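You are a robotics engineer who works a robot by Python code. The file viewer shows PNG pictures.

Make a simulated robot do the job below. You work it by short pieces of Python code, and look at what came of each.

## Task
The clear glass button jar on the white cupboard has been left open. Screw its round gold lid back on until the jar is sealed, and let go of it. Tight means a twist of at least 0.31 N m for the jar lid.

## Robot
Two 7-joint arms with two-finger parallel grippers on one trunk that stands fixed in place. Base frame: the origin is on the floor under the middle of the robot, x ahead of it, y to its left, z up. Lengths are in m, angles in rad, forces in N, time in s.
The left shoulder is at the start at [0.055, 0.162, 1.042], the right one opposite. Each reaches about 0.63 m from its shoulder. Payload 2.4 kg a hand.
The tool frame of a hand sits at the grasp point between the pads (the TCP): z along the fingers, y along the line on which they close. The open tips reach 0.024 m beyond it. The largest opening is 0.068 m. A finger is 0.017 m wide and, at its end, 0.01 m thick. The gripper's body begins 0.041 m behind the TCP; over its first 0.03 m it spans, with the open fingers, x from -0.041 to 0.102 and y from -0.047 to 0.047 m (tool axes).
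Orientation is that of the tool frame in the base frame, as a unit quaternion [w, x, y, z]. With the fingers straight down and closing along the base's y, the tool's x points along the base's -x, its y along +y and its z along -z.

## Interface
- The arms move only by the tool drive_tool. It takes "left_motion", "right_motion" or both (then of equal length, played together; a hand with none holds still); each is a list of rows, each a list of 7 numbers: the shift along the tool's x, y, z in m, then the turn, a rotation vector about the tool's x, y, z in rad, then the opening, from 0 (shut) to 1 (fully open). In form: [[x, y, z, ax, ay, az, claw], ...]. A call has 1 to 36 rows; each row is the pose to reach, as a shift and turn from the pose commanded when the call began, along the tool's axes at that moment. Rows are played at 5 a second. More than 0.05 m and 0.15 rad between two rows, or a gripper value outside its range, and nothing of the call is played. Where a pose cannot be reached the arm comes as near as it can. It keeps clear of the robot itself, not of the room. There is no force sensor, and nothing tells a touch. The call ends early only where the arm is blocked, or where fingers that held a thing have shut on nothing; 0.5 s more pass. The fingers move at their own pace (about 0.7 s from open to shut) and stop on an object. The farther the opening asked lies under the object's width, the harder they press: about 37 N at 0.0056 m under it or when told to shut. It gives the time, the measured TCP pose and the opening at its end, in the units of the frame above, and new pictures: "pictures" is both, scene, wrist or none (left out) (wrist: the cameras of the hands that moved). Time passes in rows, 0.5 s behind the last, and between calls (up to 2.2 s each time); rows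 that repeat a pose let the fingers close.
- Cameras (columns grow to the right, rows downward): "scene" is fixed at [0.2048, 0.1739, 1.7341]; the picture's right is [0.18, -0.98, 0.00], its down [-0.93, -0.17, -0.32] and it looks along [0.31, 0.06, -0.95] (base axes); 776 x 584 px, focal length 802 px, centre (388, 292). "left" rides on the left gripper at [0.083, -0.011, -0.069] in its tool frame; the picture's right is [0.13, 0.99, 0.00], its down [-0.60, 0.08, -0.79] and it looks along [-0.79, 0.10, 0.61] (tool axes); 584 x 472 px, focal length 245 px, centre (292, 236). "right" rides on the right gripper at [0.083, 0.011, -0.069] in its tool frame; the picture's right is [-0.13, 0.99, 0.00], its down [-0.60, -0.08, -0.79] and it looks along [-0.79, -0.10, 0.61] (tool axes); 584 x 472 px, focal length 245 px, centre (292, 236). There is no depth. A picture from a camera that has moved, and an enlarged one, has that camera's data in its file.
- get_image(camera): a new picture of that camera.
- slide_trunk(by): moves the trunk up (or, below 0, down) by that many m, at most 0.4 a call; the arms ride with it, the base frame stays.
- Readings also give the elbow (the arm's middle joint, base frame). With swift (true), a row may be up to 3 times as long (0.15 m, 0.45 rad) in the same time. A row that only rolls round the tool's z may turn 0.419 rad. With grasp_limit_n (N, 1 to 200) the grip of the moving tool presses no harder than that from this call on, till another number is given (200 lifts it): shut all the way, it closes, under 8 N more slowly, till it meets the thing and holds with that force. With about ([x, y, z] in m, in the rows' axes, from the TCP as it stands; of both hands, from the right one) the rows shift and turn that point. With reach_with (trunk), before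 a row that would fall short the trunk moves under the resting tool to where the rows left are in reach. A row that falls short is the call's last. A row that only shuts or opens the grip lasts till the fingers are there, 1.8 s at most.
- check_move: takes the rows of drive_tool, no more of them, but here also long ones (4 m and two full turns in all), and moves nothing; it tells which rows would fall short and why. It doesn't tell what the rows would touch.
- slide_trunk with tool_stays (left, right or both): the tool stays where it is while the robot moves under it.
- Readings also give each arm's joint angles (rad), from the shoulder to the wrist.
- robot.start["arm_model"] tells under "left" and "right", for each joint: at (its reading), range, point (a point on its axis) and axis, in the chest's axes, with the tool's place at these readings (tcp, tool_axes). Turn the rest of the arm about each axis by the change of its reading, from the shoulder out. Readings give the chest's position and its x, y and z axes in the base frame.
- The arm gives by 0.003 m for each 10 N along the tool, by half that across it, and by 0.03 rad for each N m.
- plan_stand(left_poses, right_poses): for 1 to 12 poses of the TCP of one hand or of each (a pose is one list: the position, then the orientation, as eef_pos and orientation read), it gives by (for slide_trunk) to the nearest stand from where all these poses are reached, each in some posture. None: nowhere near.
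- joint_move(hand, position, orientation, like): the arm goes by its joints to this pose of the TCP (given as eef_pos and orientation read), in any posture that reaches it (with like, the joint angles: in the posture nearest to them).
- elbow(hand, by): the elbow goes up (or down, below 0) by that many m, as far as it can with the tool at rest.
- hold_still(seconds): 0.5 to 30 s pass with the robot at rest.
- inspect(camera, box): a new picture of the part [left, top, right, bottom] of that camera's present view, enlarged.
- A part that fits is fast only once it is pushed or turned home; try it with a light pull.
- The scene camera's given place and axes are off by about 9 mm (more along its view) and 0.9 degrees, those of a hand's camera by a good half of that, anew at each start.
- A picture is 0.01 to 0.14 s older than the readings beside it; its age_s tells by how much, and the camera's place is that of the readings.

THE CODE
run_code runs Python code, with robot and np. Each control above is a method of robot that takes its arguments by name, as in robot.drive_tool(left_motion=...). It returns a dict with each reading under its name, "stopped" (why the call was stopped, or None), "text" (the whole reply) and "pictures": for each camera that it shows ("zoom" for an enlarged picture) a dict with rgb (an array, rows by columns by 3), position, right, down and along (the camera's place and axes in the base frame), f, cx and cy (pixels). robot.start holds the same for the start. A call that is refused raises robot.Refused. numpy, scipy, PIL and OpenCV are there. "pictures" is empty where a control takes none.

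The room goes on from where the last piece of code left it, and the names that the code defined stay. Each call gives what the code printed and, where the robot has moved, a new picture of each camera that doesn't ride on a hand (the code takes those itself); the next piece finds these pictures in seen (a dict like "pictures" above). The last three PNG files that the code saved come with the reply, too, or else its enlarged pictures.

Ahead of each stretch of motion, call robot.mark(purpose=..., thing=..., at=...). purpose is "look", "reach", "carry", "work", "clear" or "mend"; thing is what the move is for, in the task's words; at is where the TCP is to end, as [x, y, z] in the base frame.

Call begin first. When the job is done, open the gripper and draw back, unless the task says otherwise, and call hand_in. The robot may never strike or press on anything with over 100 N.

Request:
begin()

```text
The code runs in /workdir/runs/start0.
time: 0.0
left_eef_pos: [0.2377, 0.2675, 1.1071]
left_orientation: [-0.001, -0.001, 1.0, 0.0]
left_finger_gap: 0.0679
left_joint angles: [0.347, 2.171, 0.426, 1.897, 2.381, -1.89, 0.538]
left_elbow: [0.0483, 0.356, 1.1873]
right_eef_pos: [0.326, 0.0323, 1.1748]
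right_orientation: [0.001, 0.0, 1.0, 0.0]
right_finger_gap: 0.068
right_joint angles: [2.653, -0.075, -1.803, 0.794, -0.67, 2.005, -2.175]
right_elbow: [0.1964, -0.1198, 1.2304]
trunk travel left (down, up): [-0.257, 0.592]
chest position: [0.0392, 0.0024, 1.0442]
chest axes: [[0.9893, -0.0003, -0.1456], [0.0, 1.0, -0.0021], [0.1456, 0.0021, 0.9893]]
at 0 s; pictures: scene
```

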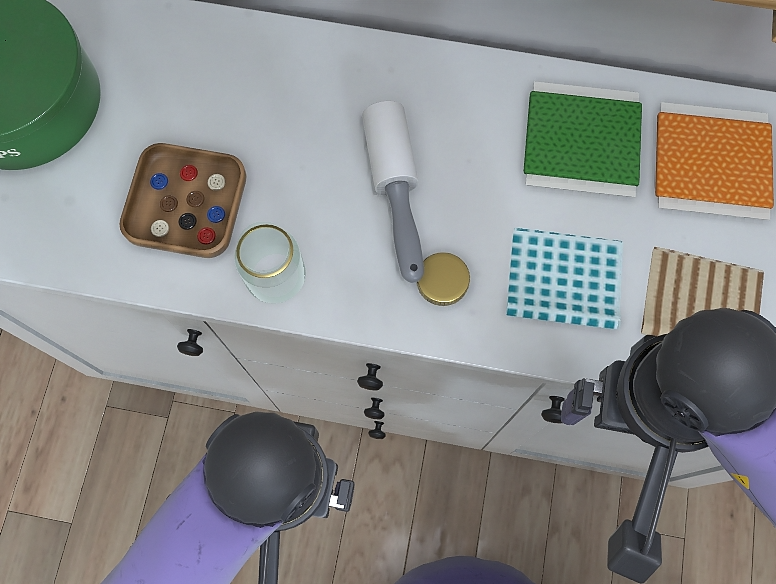

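```python
from PIL import Image
import json
s=robot.start
print({k:v for k,v in s.items() if k not in('pictures','text')})
def save(p,name):
    Image.fromarray(np.asarray(p['rgb']).astype(np.uint8)).save(name)
print({k:v for k,v in s['pictures']['scene'].items() if k!='rgb'})
z1=robot.inspect(camera='scene',box=[370,220,490,320]); 
print({k:v for k,v in z1['pictures']['zoom'].items() if k!='rgb'})
save(z1['pictures']['zoom'],'z1.png')
z2=robot.inspect(camera='scene',box=[210,210,330,310]); save(z2['pictures']['zoom'],'z2.png')
```

```text
{'stopped': None, 'time': 0.0, 'left_eef_pos': [0.2377, 0.2675, 1.1071], 'left_orientation': [-0.001, -0.001, 1.0, 0.0], 'left_finger_gap': 0.0679, 'left_joint angles': [0.347, 2.171, 0.426, 1.897, 2.381, -1.89, 0.538], 'left_elbow': [0.0483, 0.356, 1.1873], 'right_eef_pos': [0.326, 0.0323, 1.1748], 'right_orientation': [0.001, 0.0, 1.0, 0.0], 'right_finger_gap': 0.068, 'right_joint angles': [2.653, -0.075, -1.803, 0.794, -0.67, 2.005, -2.175], 'right_elbow': [0.1964, -0.1198, 1.2304], 'trunk travel left (down, up)': [-0.257, 0.592], 'chest position': [0.0392, 0.0024, 1.0442], 'chest axes': [[0.9893, -0.0003, -0.1456], [0.0, 1.0, -0.0021], [0.1456, 0.0021, 0.9893]], 'arm_model': {'left': {'at': [0.34784, 2.17049, 0.42499, 1.89647, 2.38133, -1.88967, 0.53704], 'range': [[-1.15192, 2.96706], [-0.40143, 2.56563], [-2.56563, 2.56563], [0.03491, 2.51327], [-2.86234, 2.86234], [-2.00713, 2.00713], [-3.00197, 3.00197]], 'point': [[0.0158, 0.0989, 0.0001], [0.0157, 0.1601, 0.0002], [0.0018, 0.2192, 0.0384], [-0.0115, 0.3511, 0.144], [0.0436, 0.3353, 0.1928], [0.158, 0.2625, 0.2573], [0.1661, 0.2627, 0.2029]], 'axis': [[0.0003, -1.0, -0.0021], [0.9387, -0.0004, 0.3447], [0.1948, -0.8243, -0.5316], [0.6461, 0.5156, -0.5628], [-0.7615, 0.4853, -0.4296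], [-0.5038, -0.8602, -0.0788], [-0.1486, -0.0036, 0.9889]], 'slides': [False, False, False, False, False, False, False], 'tcp': [0.1826, 0.2631, 0.0932], 'tool_axes': [[-0.9889, -0.002, -0.1486], [-0.0025, 1.0, 0.0032], [0.1486, 0.0036, -0.9889]]}, 'right': {'at': [2.65273, -0.0754, -1.80258, 0.79482, -0.66968, 2.00573, -2.17485], 'range': [[-1.15192, 2.96706], [-0.40143, 2.56563], [-2.56563, 2.56563], [0.03491, 2.51327], [-2.86234, 2.86234], [-2.00713, 2.00713], [-3.00197, 3.00197]], 'point': [[0.0158, -0.1033, -0.0003], [0.0158, -0.1644, -0.0004], [0.0492, -0.1591, 0.0629], [0.1314, -0.1214, 0.2062], [0.1686, -0.0852, 0.2609], [0.2355, 0.0266, 0.3355], [0.2437, 0.0268, 0.2811]], 'axis': [[0.0003, -1.0, -0.0021], [0.8847, 0.0012, -0.4661], [0.4648, 0.0736, 0.8824], [-0.8692, 0.2279, 0.4388], [0.446, 0.7445, 0.4968], [-0.814, 0.5682, -0.1206], [0.1495, 0.0042, -0.9888]], 'slides': [False, False, False, False, False, False, False], 'tcp': [0.2603, 0.0273, 0.1713], 'tool_axes': [[-0.9888, 0.0003, -0.1495], [-0.0003, 1.0, 0.0042], [0.1495, 0.0042, -0.9888]]}}}
{'position': array([0.2048, 0.1739, 1.7341]), 'right': array([ 0.1834, -0.983 ,  0.    ]), 'down': array([-0.9322, -0.1739, -0.3175]), 'along': array([ 0.3121,  0.0582, -0.9483]), 'f': 802.3, 'cx': 388.0, 'cy': 292.0, 'age_s': 0.069}
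{'position': array([0.2048, 0.1739, 1.7341]), 'right': array([ 0.1834, -0.983 ,  0.    ]), 'down': array([-0.9322, -0.1739, -0.3175]), 'along': array([ 0.3121,  0.0582, -0.9483]), 'f': 4685.2, 'cx': 142.7, 'cy': 420.5, 'age_s': 0.069}
at 0 s; pictures: z1.png, z2.png
```

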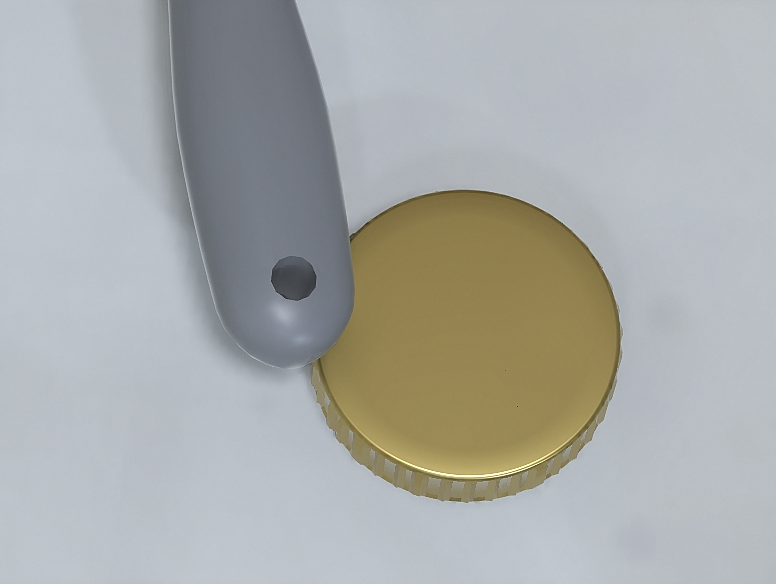

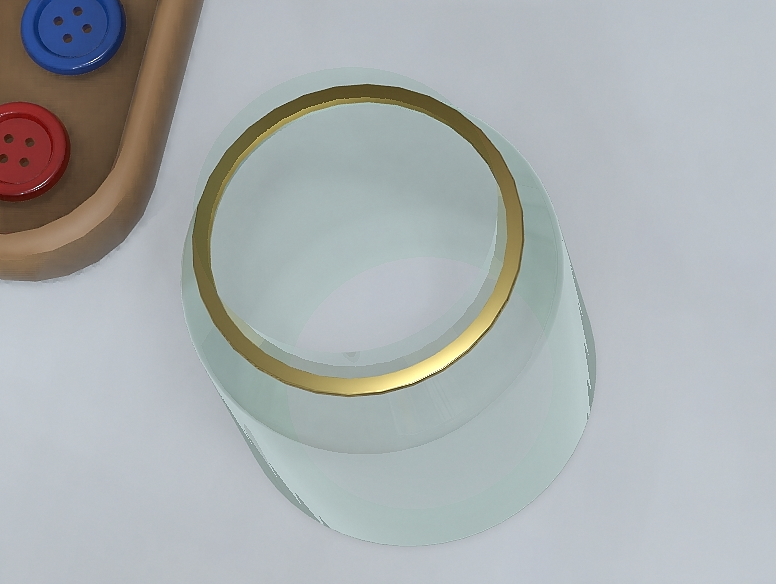

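```python
L0=robot.get_image(camera='left'); R0=robot.get_image(camera='right')
print(L0.keys(), L0['pictures'].keys())
save(L0['pictures']['left'],'l0.png'); save(R0['pictures']['right'],'r0.png')
print({k:v for k,v in L0['pictures']['left'].items() if k!='rgb'})
print({k:v for k,v in R0['pictures']['right'].items() if k!='rgb'})
```

```text
dict_keys(['stopped', 'text', 'taken', 'pictures']) dict_keys(['left'])
{'position': array([0.1562, 0.2561, 1.1757]), 'right': array([-1.312e-01,  9.914e-01,  5.000e-04]), 'down': array([0.6045, 0.0796, 0.7925]), 'along': array([ 0.7856,  0.1044, -0.6098]), 'f': 245.2, 'cx': 292.0, 'cy': 236.0, 'age_s': 0.042}
{'position': array([0.244 , 0.0424, 1.2433]), 'right': array([0.1297, 0.9916, 0.001 ]), 'down': array([ 0.6038, -0.0798,  0.7931]), 'along': array([ 0.7866, -0.1022, -0.6091]), 'f': 245.2, 'cx': 292.0, 'cy': 236.0, 'age_s': 0.047}
at 0 s; pictures: l0.png, r0.png
```

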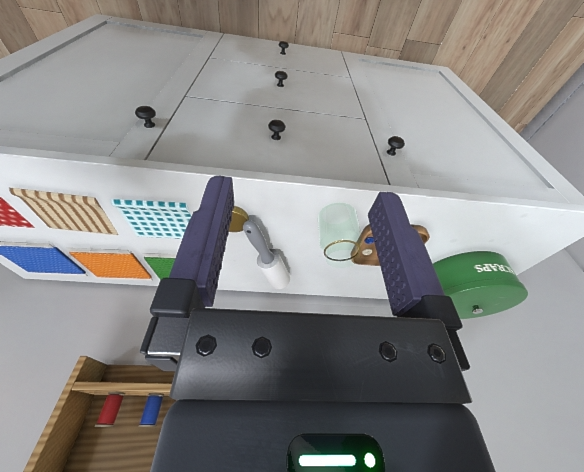

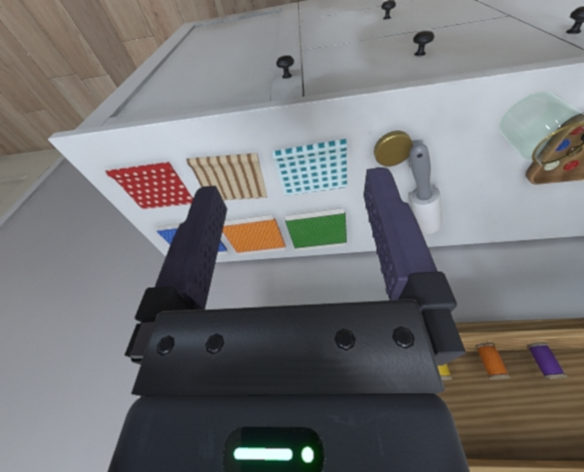

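```python
zl1=robot.inspect(camera='left',box=[305,195,385,270])['pictures']['zoom']; save(zl1,'a.png')
zr1=robot.inspect(camera='right',box=[365,115,455,195])['pictures']['zoom']; save(zr1,'b.png')
zl2=robot.inspect(camera='left',box=[215,195,305,295])['pictures']['zoom']; save(zl2,'c.png')
for z in (zl1,zr1,zl2): print({k:v for k,v in z.items() if k!='rgb'}, z['rgb'].shape)
```

```text
{'position': array([0.1562, 0.2561, 1.1757]), 'right': array([-1.312e-01,  9.914e-01,  5.000e-04]), 'down': array([0.6045, 0.0796, 0.7925]), 'along': array([ 0.7856,  0.1044, -0.6098]), 'f': 1542.8, 'cx': -41.5, 'cy': 258.0, 'age_s': 0.042} (472, 584, 3)
{'position': array([0.244 , 0.0424, 1.2433]), 'right': array([0.1297, 0.9916, 0.001 ]), 'down': array([ 0.6038, -0.0798,  0.7931]), 'along': array([ 0.7866, -0.1022, -0.6091]), 'f': 1446.4, 'cx': -404.2, 'cy': 713.9, 'age_s': 0.047} (472, 584, 3)
{'position': array([0.1562, 0.2561, 1.1757]), 'right': array([-1.312e-01,  9.914e-01,  5.000e-04]), 'down': array([0.6045, 0.0796, 0.7925]), 'along': array([ 0.7856,  0.1044, -0.6098]), 'f': 1157.1, 'cx': 443.0, 'cy': 193.5, 'age_s': 0.042} (472, 584, 3)
at 0 s; pictures: a.png, b.png, c.png
```

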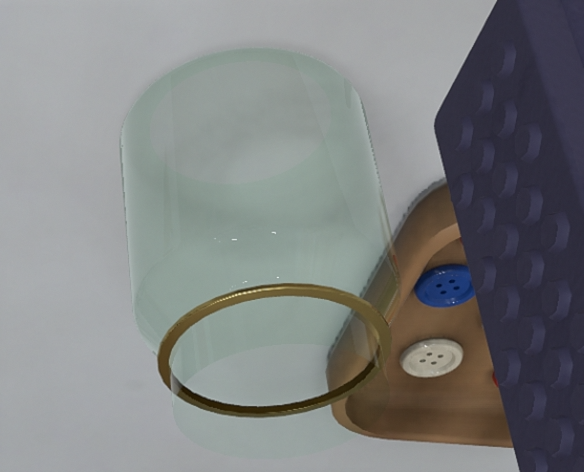

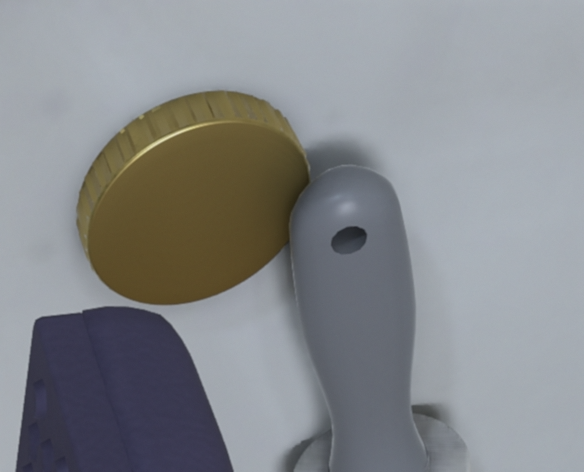

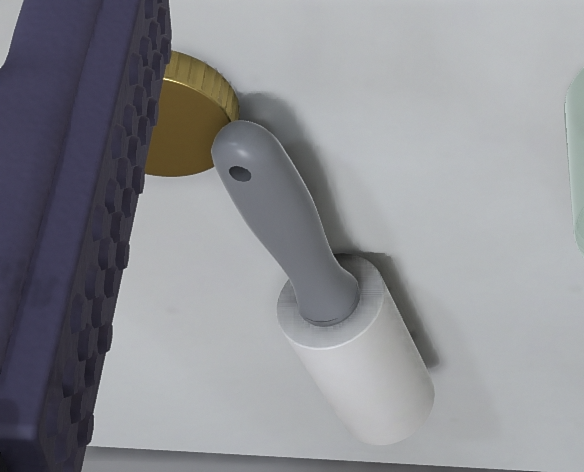

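```python
def ray(p,u,v):
    d=np.array(p['along'])+np.array(p['right'])*(u-p['cx'])/p['f']+np.array(p['down'])*(v-p['cy'])/p['f']
    return np.array(p['position'],float), d/np.linalg.norm(d)
def tri(*obs):
    A=np.zeros((3,3));b=np.zeros(3);rs=[]
    for p,u,v in obs:
        o,d=ray(p,u,v);M=np.eye(3)-np.outer(d,d);A+=M;b+=M@o;rs.append((o,M))
    x=np.linalg.solve(A,b)
    return x.round(4),[round(float(np.linalg.norm(M@(x-o))),4) for o,M in rs]
def proj(p,X):
    d=np.asarray(X)-p['position'];z=d@p['along']
    return np.stack([p['cx']+p['f']*(d@p['right'])/z,p['cy']+p['f']*(d@p['down'])/z],-1)
def onz(p,u,v,z):
    o,d=ray(p,u,v);return o+d*(z-o[2])/d[2]
Z1=z1['pictures']['zoom'];Z2=z2['pictures']['zoom'];S0=s['pictures']['scene']
print('hole',tri((Z1,294,278),(zr1,349,240),(zl2,240,174)))
print('hole',tri((Z1,294,278),(zr1,349,240)),tri((Z1,294,278),(zl2,240,174)),tri((zr1,349,240),(zl2,240,174)))
print('lid',tri((Z1,468,335),(zr1,200,212)))
print('ring',tri((Z2,357,239),(zl1,275,350)))
print('blue',tri((Z2,72,24),(zl1,446,286)))
print('white',tri((S0,216,182),(zl1,432,358)))
print('knob',tri((S0,370,383),(L0['pictures']['left'],276,126),(R0['pictures']['right'],424,38)))
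```

```text
hole (array([0.5108, 0.2151, 0.897 ]), [0.0132, 0.0056, 0.0095])
hole (array([0.5014, 0.2064, 0.9124]), [0.0078, 0.0078]) (array([0.5181, 0.2131, 0.8909]), [0.0109, 0.0109]) (array([0.512 , 0.2226, 0.8939]), [0.0037, 0.0037])
lid (array([0.5038, 0.1733, 0.8905]), [0.0086, 0.0086])
ring (array([0.482 , 0.3707, 0.9462]), [0.0127, 0.0127])
blue (array([0.5398, 0.4539, 0.876 ]), [0.0133, 0.0133])
white (array([0.5799, 0.4644, 0.8764]), [0.0136, 0.0136])
knob (array([0.4072, 0.2492, 0.7135]), [0.0145, 0.0088, 0.0077])
at 0 s; pictures: none, as the robot has not moved
```

```python
from scipy.spatial.transform import Rotation as Rot
def q_of(R):
    q=Rot.from_matrix(R).as_quat();return [q[3],q[0],q[1],q[2]]
def R_of(q): return Rot.from_quat([q[1],q[2],q[3],q[0]]).as_matrix()
Rdown=np.diag([-1.,1,-1])
def Rz(a): return Rot.from_euler('z',a).as_matrix()
def pose(p,R): return [float(x) for x in list(p)+q_of(R)]
def Rside(yaw,pitch,flip=False):
    # fingers along yaw, pitched down by pitch; closing line horizontal; tool x up (camera above) unless flip
    z=np.array([np.cos(yaw)*np.cos(pitch),np.sin(yaw)*np.cos(pitch),-np.sin(pitch)])
    y=np.array([np.sin(yaw),-np.cos(yaw),0]); 
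    if flip:y=-y
    x=np.cross(y,z);return np.stack([x,y,z],1)
def ps(**k):
    try:
        r=robot.plan_stand(**k);return r['text']
    except robot.Refused as e: return 'REF '+str(e)
print(ps(left_poses=[pose([.505,.18,.895],Rdown)]))
print(ps(left_poses=[pose([.482,.372,.975],Rdown)]))
print(ps(left_poses=[pose([.505,.18,.895],Rdown),pose([.482,.372,.975],Rdown),pose([.482,.372,1.02],Rdown)]))
print(ps(right_poses=[pose([.505,.18,.895],Rdown)]))
for pit in (0,.3,.6):
  print(pit,Rside(0.9,pit)[:,0],ps(right_poses=[pose([.482,.372,.91],Rside(0.9,pit))]))
```

```text
by: None
by: None
by: None
by: None
0 [0. 0. 1.] by: None
0.3 [0.18369831 0.23148893 0.95533649] by: None
0.6 [0.35098739 0.44229964 0.82533561] by: None
at 0 s; pictures: scene
```

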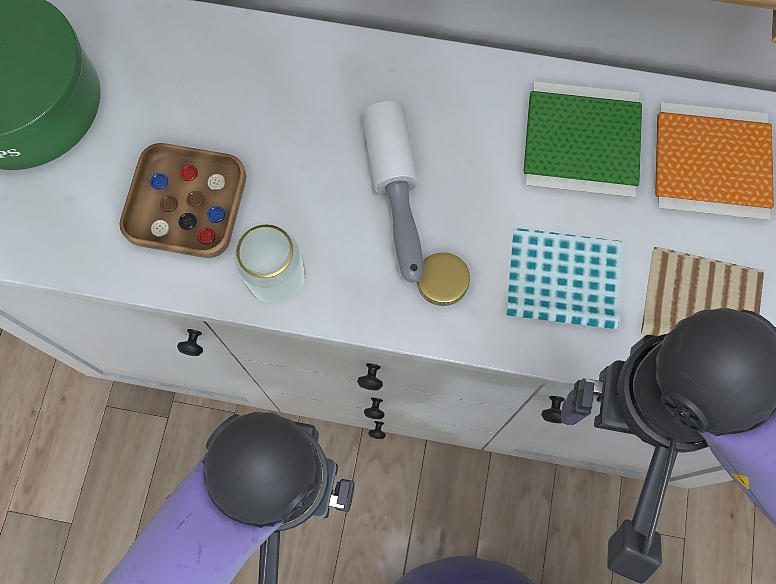

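```python
print(robot.plan_stand(left_poses=[pose([.40,.18,.895],Rdown)]))
for x in (.42,.45,.47,.49,.50):
    print(x,ps(left_poses=[pose([x,.18,.895],Rdown)]), ps(left_poses=[pose([x,.372,.975],Rdown)]), ps(right_poses=[pose([x,.18,.895],Rdown)]))
def row(p0,R0,p,R,c):
    return [float(v) for v in list(R0.T@(np.asarray(p)-p0))+list(Rot.from_matrix(R0.T@R).as_rotvec())+[c]]
pl=np.array(s['left_eef_pos']);Rl=R_of(s['left_orientation'])
pr=np.array(s['right_eef_pos']);Rr=R_of(s['right_orientation'])
print(robot.check_move(left_motion=[row(pl,Rl,[.505,.18,.895],Rdown,1)]))
print(robot.check_move(left_motion=[row(pl,Rl,[.482,.372,.975],Rdown,1)])['text'])
print(robot.check_move(right_motion=[row(pr,Rr,[.505,.18,.895],Rdown,1)])['text'])
print(robot.check_move(left_motion=[row(pl,Rl,[.482,.372,.92],Rside(.3,.5),1)])['text'])
print(robot.check_move(right_motion=[row(pr,Rr,[.482,.372,.92],Rside(.9,.2),1)])['text'])
```

```text
{'stopped': None, 'text': 'by: 0.0', 'by': 0.0, 'pictures': {}}
0.42 by: 0.0 by: 0.0 by: None
0.45 by: 0.0 by: None by: None
0.47 by: 0.0 by: None by: None
0.49 by: 0.0 by: None by: None
0.5 by: None by: None by: None
{'stopped': None, 'text': 'left hand would fall short: row 1 (row 1: joint 1, 2 at its end (1 is at the shoulder); short by 0.044 m and 0.0 rad; another posture of the arm reaches the last pose; with reach_with the robot looks for a place from which the rows are in reach)', 'left hand would fall short': 'row 1 (row 1: joint 1, 2 at its end (1 is at the shoulder); short by 0.044 m and 0.0 rad; another posture of the arm reaches the last pose; with reach_with the robot looks for a place from which the rows are in reach)', 'pictures': {}}
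left hand would fall short: row 1 (row 1: joint 2 at its end (1 is at the shoulder); short by 0.026 m and 0.0 rad; no clear posture reaches the last pose from here; it does with the tool turned by [0.367, -0.367, 0.0] rad about the base axes; with reach_with the robot looks for a place from which the rows are in reach)
right hand would fall short: row 1 (row 1: the arm would meet the robot's body; short by 0.23 m and 0.0 rad; no clear posture reaches the last pose from here; with reach_with the robot looks for a place from which the rows are in reach)
every row is in reach
right hand would fall short: row 1 (row 1: joint 2 at its end (1 is at the shoulder); short by 0.122 m and 0.663 rad; no clear posture reaches the last pose from here; with reach_with the robot looks for a place from which the rows are in reach)
at 0 s; pictures: scene
```

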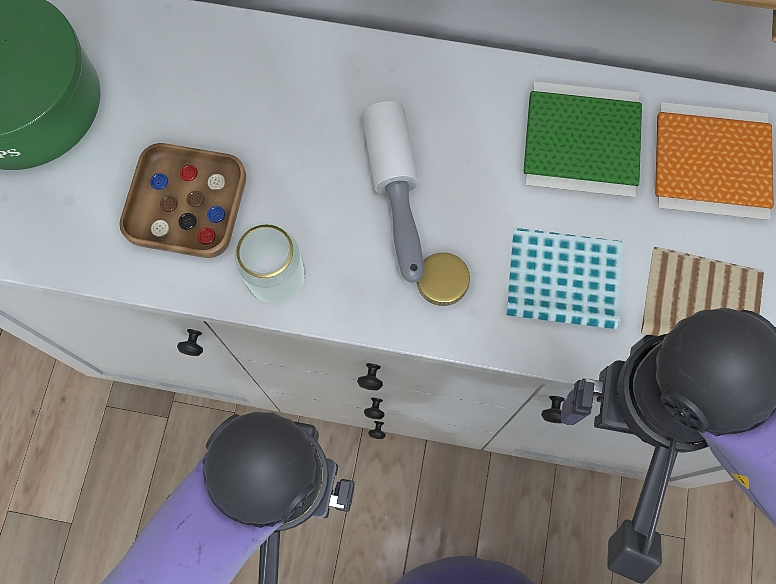

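```python
def zoom(cam,box,name=None):
    p=robot.inspect(camera=cam,box=list(box))['pictures']['zoom']
    if name: save(p,name)
    return p
sA=zoom('scene',[490,200,776,360],'a.png')
rA=zoom('right',[180,120,360,260],'b.png')
lA=zoom('left',[0,160,200,300],'c.png')
```

```text
at 0 s; pictures: a.png, b.png, c.png
```

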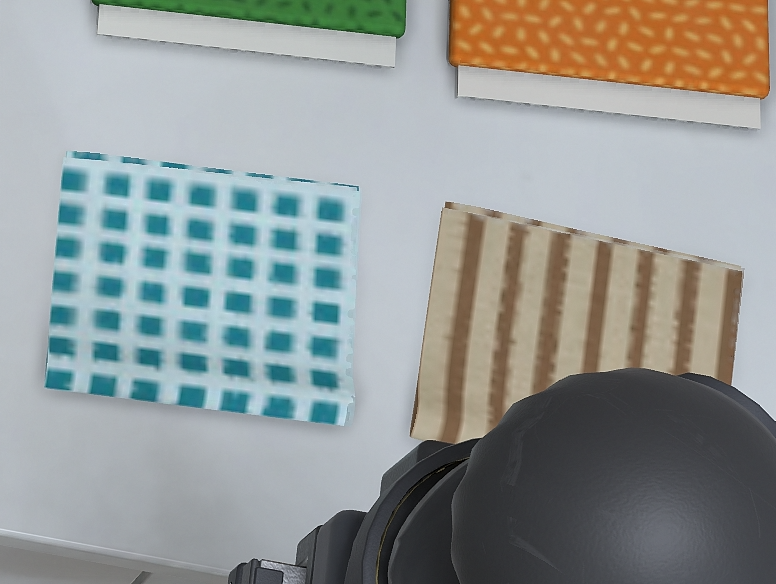

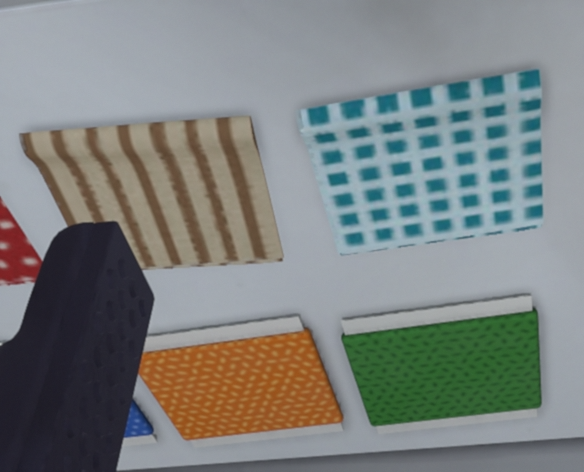

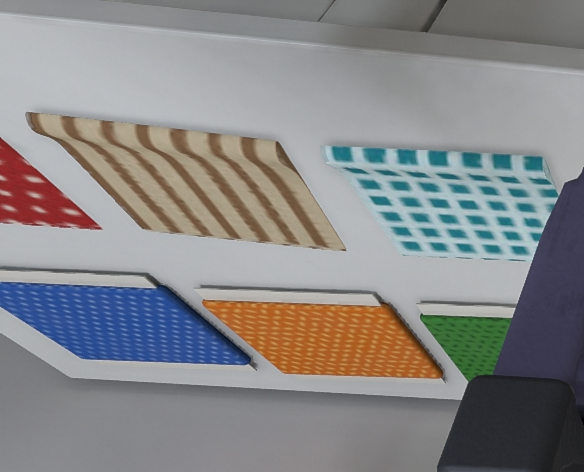

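```python
sB=zoom('scene',[105,130,325,310],'a.png')
rB=zoom('right',[484,85,584,190],'b.png')
lB=zoom('left',[310,180,440,280],'c.png')
```

```text
at 0 s; pictures: a.png, b.png, c.png
```

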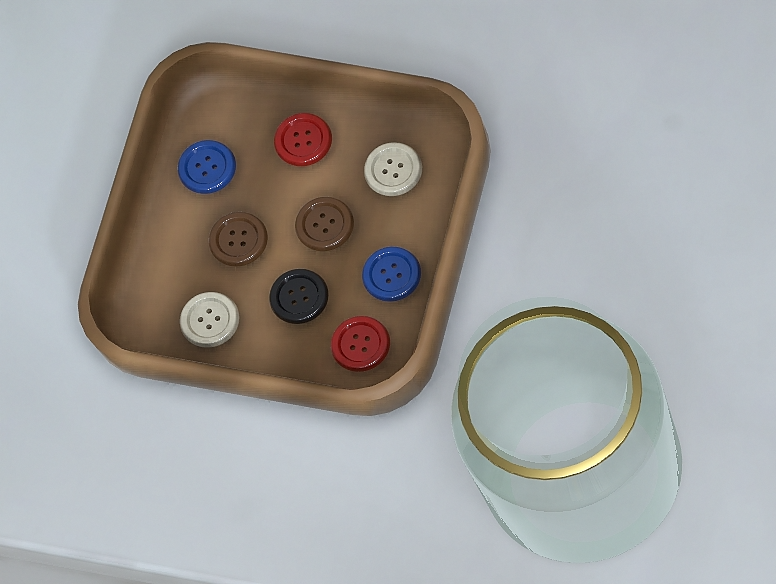

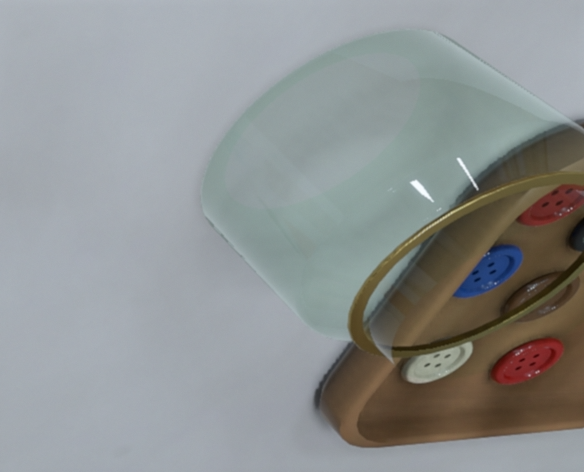

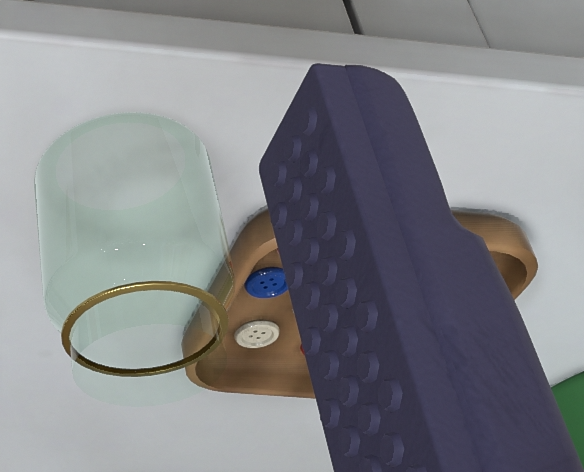

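```python
sC=zoom('scene',[160,290,420,460],'a.png')
rC=zoom('right',[260,0,450,120],'b.png')
lC=zoom('left',[250,30,420,200],'c.png')
```

```text
at 0 s; pictures: a.png, b.png, c.png
```

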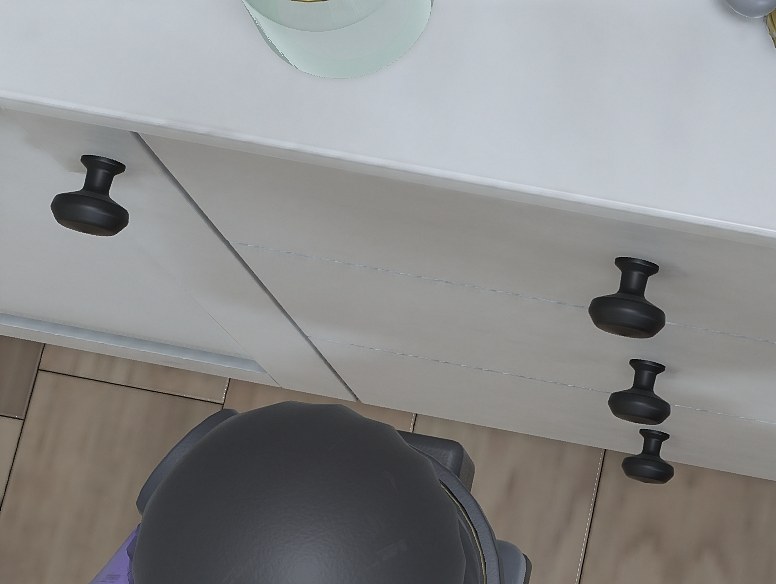

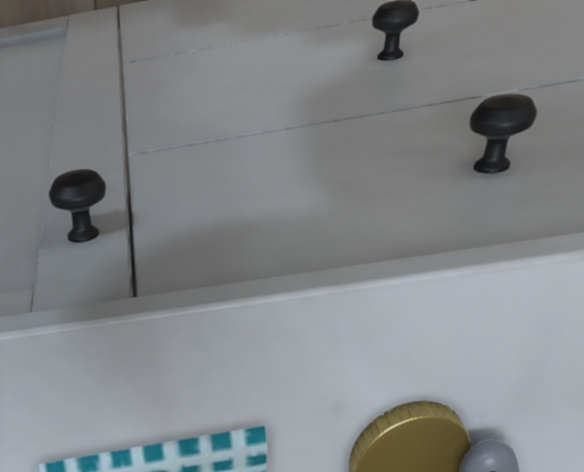

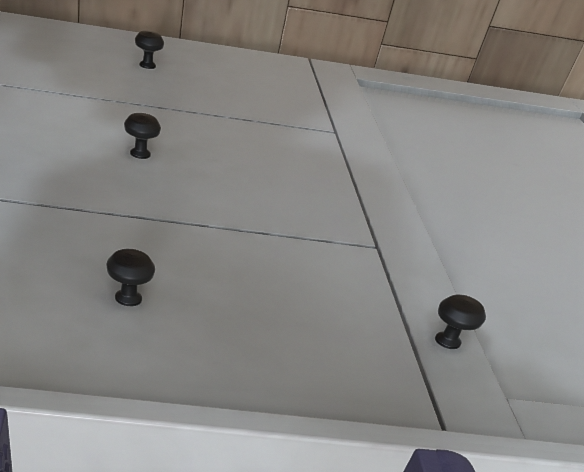

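```python
from scipy.optimize import least_squares
l0=L0['pictures']['left'];r0=R0['pictures']['right']
for p in (S0,Z1,Z2,sA,sB,sC): p['cam']='scene'
for p in (l0,zl1,zl2,lA,lB,lC): p['cam']='left'
for p in (r0,zr1,rA,rB,rC): p['cam']='right'
def zoom(cam,box,name=None):
    p=robot.inspect(camera=cam,box=[int(b) for b in box])['pictures']['zoom'];p['cam']=cam
    if name: save(p,name)
    return p
OBS={
'hole':[(Z1,294,278),(zr1,349,240),(zl2,240,174)],
'ring':[(Z2,357.5,239),(zl1,275,349)],
'blue':[(sB,391,273),(zl1,446,287),(rB,487,271)],
'white':[(sB,393,168),(zl1,432,359),(rB,438,363)],
'red1':[(sB,303,138),(rB,528,361)],
'red2':[(sB,360,343),(rB,554,205)],
'k1':[(sC,627,316),(lC,131,267),(rC,503,116)],
'k2':[(sC,639,406),(lC,142,126),(rC,395,15)],
'k3':[(sC,648,469),(lC,149,41)],
'k4':[(sC,90,213),(lC,461,312)],
'c1':[(sA,446,202),(rA,283,261),(lA,346,250)],
'c2':[(sA,359,186),(rA,341,255),(lA,404,255)],
'c3':[(sA,66,151),(rA,543,227)],
'c4':[(sA,744,267),(lA,146,230)],
'c5':[(sA,331,209),(rA,353,239),(lA,410,246)],
'c6':[(sA,394,67),(rA,343,320),(lA,418,303)],
'c7':[(sA,457,97),(rA,299,317),(lA,376,294)],
'c8':[(sA,760,128),(lA,199,288)],
'c9':[(sA,97,34),(rA,531,295)],
'f1':[(sC,38,371),(lC,476,59)],
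'f2':[(sC,224,403),(lC,382,45)],
'f3':[(sC,22,420),(lC,490,27)],
}
CAL={c:np.zeros(6) for c in('scene','left','right')}
def corr(p,cal=None):
    c=(cal or CAL)[p['cam']]
    M=np.stack([p['right'],p['down'],p['along']],1);U,_,Vt=np.linalg.svd(M);M=U@Vt
    M2=M@Rot.from_rotvec(c[3:]).as_matrix()
    q=dict(p);q.update(position=np.array(p['position'])+M@c[:3],right=M2[:,0],down=M2[:,1],along=M2[:,2]);return q
def BA(OBS,extra=None):
    names=list(OBS);cams=['scene','left','right']
    x0=np.concatenate([CAL[c] for c in cams]+[tri(*[(corr(p),u,v) for p,u,v in OBS[n]])[0] for n in names])
    def res(x):
        cal={c:x[6*i:6*i+6] for i,c in enumerate(cams)};P={n:x[18+3*i:21+3*i] for i,n in enumerate(names)};r=[];cache={}
        for n in names:
            for p,u,v in OBS[n]:
                if id(p) not in cache: cache[id(p)]=corr(p,cal)
                sg=np.hypot(1.0,p['f']*0.0005)
                r+=list((proj(cache[id(p)],P[n])-[u,v])/sg)
        r+=list(cal['scene']/[.006,.006,.01,.01,.01,.01])
        for c in cams[1:]: r+=list(cal[c]/[.0035,.0035,.005,.006,.006,.006])
        r+=[P[f][2]/.002 for f in('f1','f2','f3')]
        r+=[(P['k1'][0]-P['k3'][0])/.001,(P['k1'][1]-P['k3'][1])/.001,(P['k1'][0]-P['k2'][0])/.001,(P['k1'][1]-P['k2'][1])/.001]
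        r+=[(P['blue'][2]-P[k][2])/.0005 for k in('white','red1','red2')]
        r+=[(P['c6'][2]-P[k][2])/.001 for k in('c7','c8','c9')]
        if extra: r+=extra(P,cal)
        return np.array(r)
    o=least_squares(res,x0,x_scale=0.01)
    cov=np.linalg.inv(o.jac.T@o.jac);sd=np.sqrt(np.diag(cov))
    for i,c in enumerate(cams): CAL[c]=o.x[6*i:6*i+6];print(c,CAL[c].round(4),sd[6*i:6*i+6].round(4))
    P={n:o.x[18+3*i:21+3*i] for i,n in enumerate(names)}
    for i,n in enumerate(names): print(n,P[n].round(4),sd[18+3*i:21+3*i].round(4),[np.round(proj(corr(p),P[n])-[u,v],1).tolist() for p,u,v in OBS[n]])
    print('cost',2*o.cost,len(o.fun)-len(x0));return P
P=BA(OBS)
```

```text
scene [-0.0087 -0.0085 -0.0149 -0.014  -0.0087 -0.0057] [0.0027 0.0034 0.0057 0.0028 0.0024 0.0039]
left [-0.0042 -0.0028 -0.0022  0.0026 -0.0057 -0.0007] [0.0026 0.0025 0.0033 0.0033 0.0035 0.0029]
right [ 0.0012 -0.0014  0.0029 -0.0036 -0.0008 -0.0006] [0.0027 0.0025 0.0033 0.003  0.0038 0.003 ]
hole [0.5068 0.2173 0.8973] [0.0043 0.0028 0.004 ] [[0.7, 0.1], [0.5, 0.6], [-0.2, -0.8]]
ring [0.4791 0.3771 0.9428] [0.0042 0.0034 0.0038] [[-2.4, 0.1], [-0.8, -0.0]]
blue [0.5372 0.4619 0.8709] [0.0046 0.004  0.004 ] [[0.1, 1.7], [1.2, -0.3], [-0.7, 1.0]]
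white [0.5792 0.4725 0.8708] [0.0049 0.0041 0.004 ] [[-0.7, -0.7], [-0.8, 0.7], [0.1, -0.9]]
red1 [0.584  0.5084 0.8708] [0.0049 0.0044 0.0041] [[-0.5, 1.6], [0.0, 1.0]]
red2 [0.5105 0.4657 0.871 ] [0.0044 0.004  0.0041] [[2.1, -3.7], [0.4, -1.6]]
k1 [0.4037 0.2525 0.7101] [0.004  0.003  0.0053] [[-0.4, -0.3], [0.2, -0.1], [-0.2, 0.2]]
k2 [0.404  0.2527 0.455 ] [0.0041 0.0031 0.0074] [[0.5, 1.5], [0.5, 0.4], [-0.0, 0.3]]
k3 [0.404  0.2528 0.2018] [0.0041 0.0033 0.011 ] [[0.4, 1.3], [0.2, 0.5]]
k4 [0.4021 0.4947 0.7186] [0.0042 0.0043 0.0057] [[0.0, -0.0], [0.0, -0.0]]
c1 [ 0.598  -0.0556  0.8626] [0.0051 0.0035 0.0045] [[0.8, 0.9], [-0.2, -0.2], [0.9, 0.8]]
c2 [ 0.5989 -0.0175  0.8618] [0.0051 0.0033 0.0045] [[-0.1, 0.2], [-0.1, 0.3], [0.1, -0.1]]
c3 [0.5906 0.1106 0.863 ] [0.005  0.0029 0.0047] [[-0.3, 0.1], [-0.2, 0.1]]
c4 [ 0.5928 -0.1842  0.8618] [0.0052 0.0044 0.0047] [[0.2, 0.3], [0.2, 0.2]]
c5 [ 0.5846 -0.0072  0.8639] [0.005  0.0032 0.0045] [[1.9, 1.4], [0.7, 0.4], [1.1, 0.1]]
c6 [ 0.6566 -0.0256  0.8655] [0.0055 0.0034 0.0044] [[-0.8, -0.2], [-1.1, 0.1], [0.4, -0.2]]
c7 [ 0.6481 -0.0543  0.8657] [0.0054 0.0036 0.0044] [[-0.5, -1.6], [0.4, -1.3], [-1.1, 0.0]]
c8 [ 0.6584 -0.1856  0.8649] [0.0056 0.0044 0.0045] [[-1.5, -1.2], [-1.4, -0.1]]
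c9 [0.6478 0.1052 0.8656] [0.0054 0.0031 0.0044] [[0.3, -0.2], [0.1, -0.3]]
f1 [4.159e-01 7.176e-01 2.000e-04] [0.0053 0.0045 0.002 ] [[0.3, -0.7], [0.2, -0.5]]
f2 [ 0.4182  0.5777 -0.    ] [0.005  0.0042 0.002 ] [[-0.9, 0.2], [-0.8, 0.1]]
f3 [3.788e-01 7.193e-01 1.000e-04] [0.0052 0.0044 0.002 ] [[0.3, -0.7], [0.2, -0.5]]
cost 52.13930125322988 55
at 0 s; pictures: none, as the robot has not moved
```

```python
import cv2
from PIL import ImageDraw
def circ(c,r,n=360):
    t=np.linspace(0,2*np.pi,n);return np.stack([c[0]+r*np.cos(t),c[1]+r*np.sin(t),np.full(n,c[2])],1)
def cres(p,pts,c,r):
    q=corr(p);poly=proj(q,circ(c,r,720)).astype(np.float32).reshape(-1,1,2)
    out=[]
    for u,v in pts:
        X=onz(q,u,v,c[2]);d=X[:2]-c[:2];n=d/np.linalg.norm(d)
        Y=np.array([*(c[:2]+n*r),c[2]]);T=np.array([-n[1],n[0],0])
        a=proj(q,Y);t=proj(q,Y+T*1e-4)-a;t/=np.linalg.norm(t)
        out.append((u-a[0])*t[1]-(v-a[1])*t[0])
    return out
def overlay(p,circles,name,sc=2,pts=()):
    im=Image.fromarray(p['rgb'].astype(np.uint8));im=im.resize((im.width*sc,im.height*sc),Image.LANCZOS);d=ImageDraw.Draw(im);q=corr(p)
    for c,r in circles:
        for u,v in proj(q,circ(np.array(c),r,90)): d.ellipse([u*sc-1,v*sc-1,u*sc+1,v*sc+1],fill=(255,0,0))
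    for X in pts:
        u,v=proj(q,X);d.ellipse([u*sc-3,v*sc-3,u*sc+3,v*sc+3],outline=(0,0,255))
    im.save(name)
ringS=[(192,243),(524,228),(362,84),(352,396),(230,143),(486,335),(481,128),(232,349)]
ringL=[(158,362),(392,338),(285,283),(262,417)]
o=least_squares(lambda x:cres(Z2,ringS,x[:3],x[3])+cres(zl1,ringL,x[:3],x[3]),[.479,.377,.943,.03],x_scale=.01);print('ring',o.x,o.fun.round(1));ring=o.x
botS=[(410,546),(500,522),(560,471),(596,375),(330,527)]
botL=[(250,48),(180,68),(121,140),(320,60),(360,95)]
o=least_squares(lambda x:cres(Z2,botS,np.array([*ring[:2],x[0]]),x[1])+cres(zl1,botL,np.array([*ring[:2],x[0]]),x[1]),[.862,.035],x_scale=.01);print('bot',o.x,o.fun.round(1));bot=o.x
shS=[(181,275),(365,454),(563,260),(500,402)]
o=least_squares(lambda x:cres(Z2,shS,np.array([*ring[:2],x[0]]),x[1]),[.93,.035],x_scale=.01);print('sh',o.x,o.fun.round(1));sh=o.x
nkS=[(350,66),(497,215),(345,353)];nkL=[(171,410),(275,344),(260,458)]
o=least_squares(lambda x:cres(Z2,nkS,np.array([*ring[:2],x[0]]),x[1])+cres(zl1,nkL,np.array([*ring[:2],x[0]]),x[1]),[.955,.027],x_scale=.01);print('neck',o.x,o.fun.round(1));nk=o.x
lidS=[(465,190),(620,335),(470,479),(360,232),(575,232),(575,440),(350,430)]
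lidR=[(87,240),(165,304),(235,121),(135,157),(260,272),(295,145)]
o=least_squares(lambda x:cres(Z1,lidS,x[:3],x[3])+cres(zr1,lidR,x[:3],x[3]),[.5,.18,.875,.03],x_scale=.01);print('lid',o.x,o.fun.round(1));lid=o.x
J=ring[:2]
cs=[([*J,ring[2]],ring[3]),([*J,bot[0]],bot[1]),([*J,sh[0]],sh[1]),([*J,nk[0]],nk[1])]
overlay(Z2,cs,'a.png');overlay(zl1,cs,'b.png');overlay(zr1,[(lid[:3],lid[3]),([*lid[:2],.861],lid[3])],'c.png')
```

```text
ring [0.47873611 0.37626975 0.94457469 0.0307128 ] [ 1.7  0.3  0.7  0.3 -0.9 -0.9 -0.8 -0.   2.1 -0.7 -1.4 -1.8]
bot [0.86662431 0.03553128] [ 0.2  0.9  0.4 -1.2  1.1 -1.   1.4  1.  -1.1 -2.1]
sh [0.92645777 0.03585359] [-0.1 -0.   0.1 -0.1]
neck [0.96007485 0.02776816] [ 0.4  0.2 -0.3 -0.7  0.4  0. ]
lid [0.50926142 0.18257457 0.87636017 0.03013716] [-0.1  0.8  0.8  1.3 -1.1  0.2 -3.1 -1.1  1.3  1.3 -0.3 -1.4  1.5]
at 0 s; pictures: a.png, b.png, c.png
```

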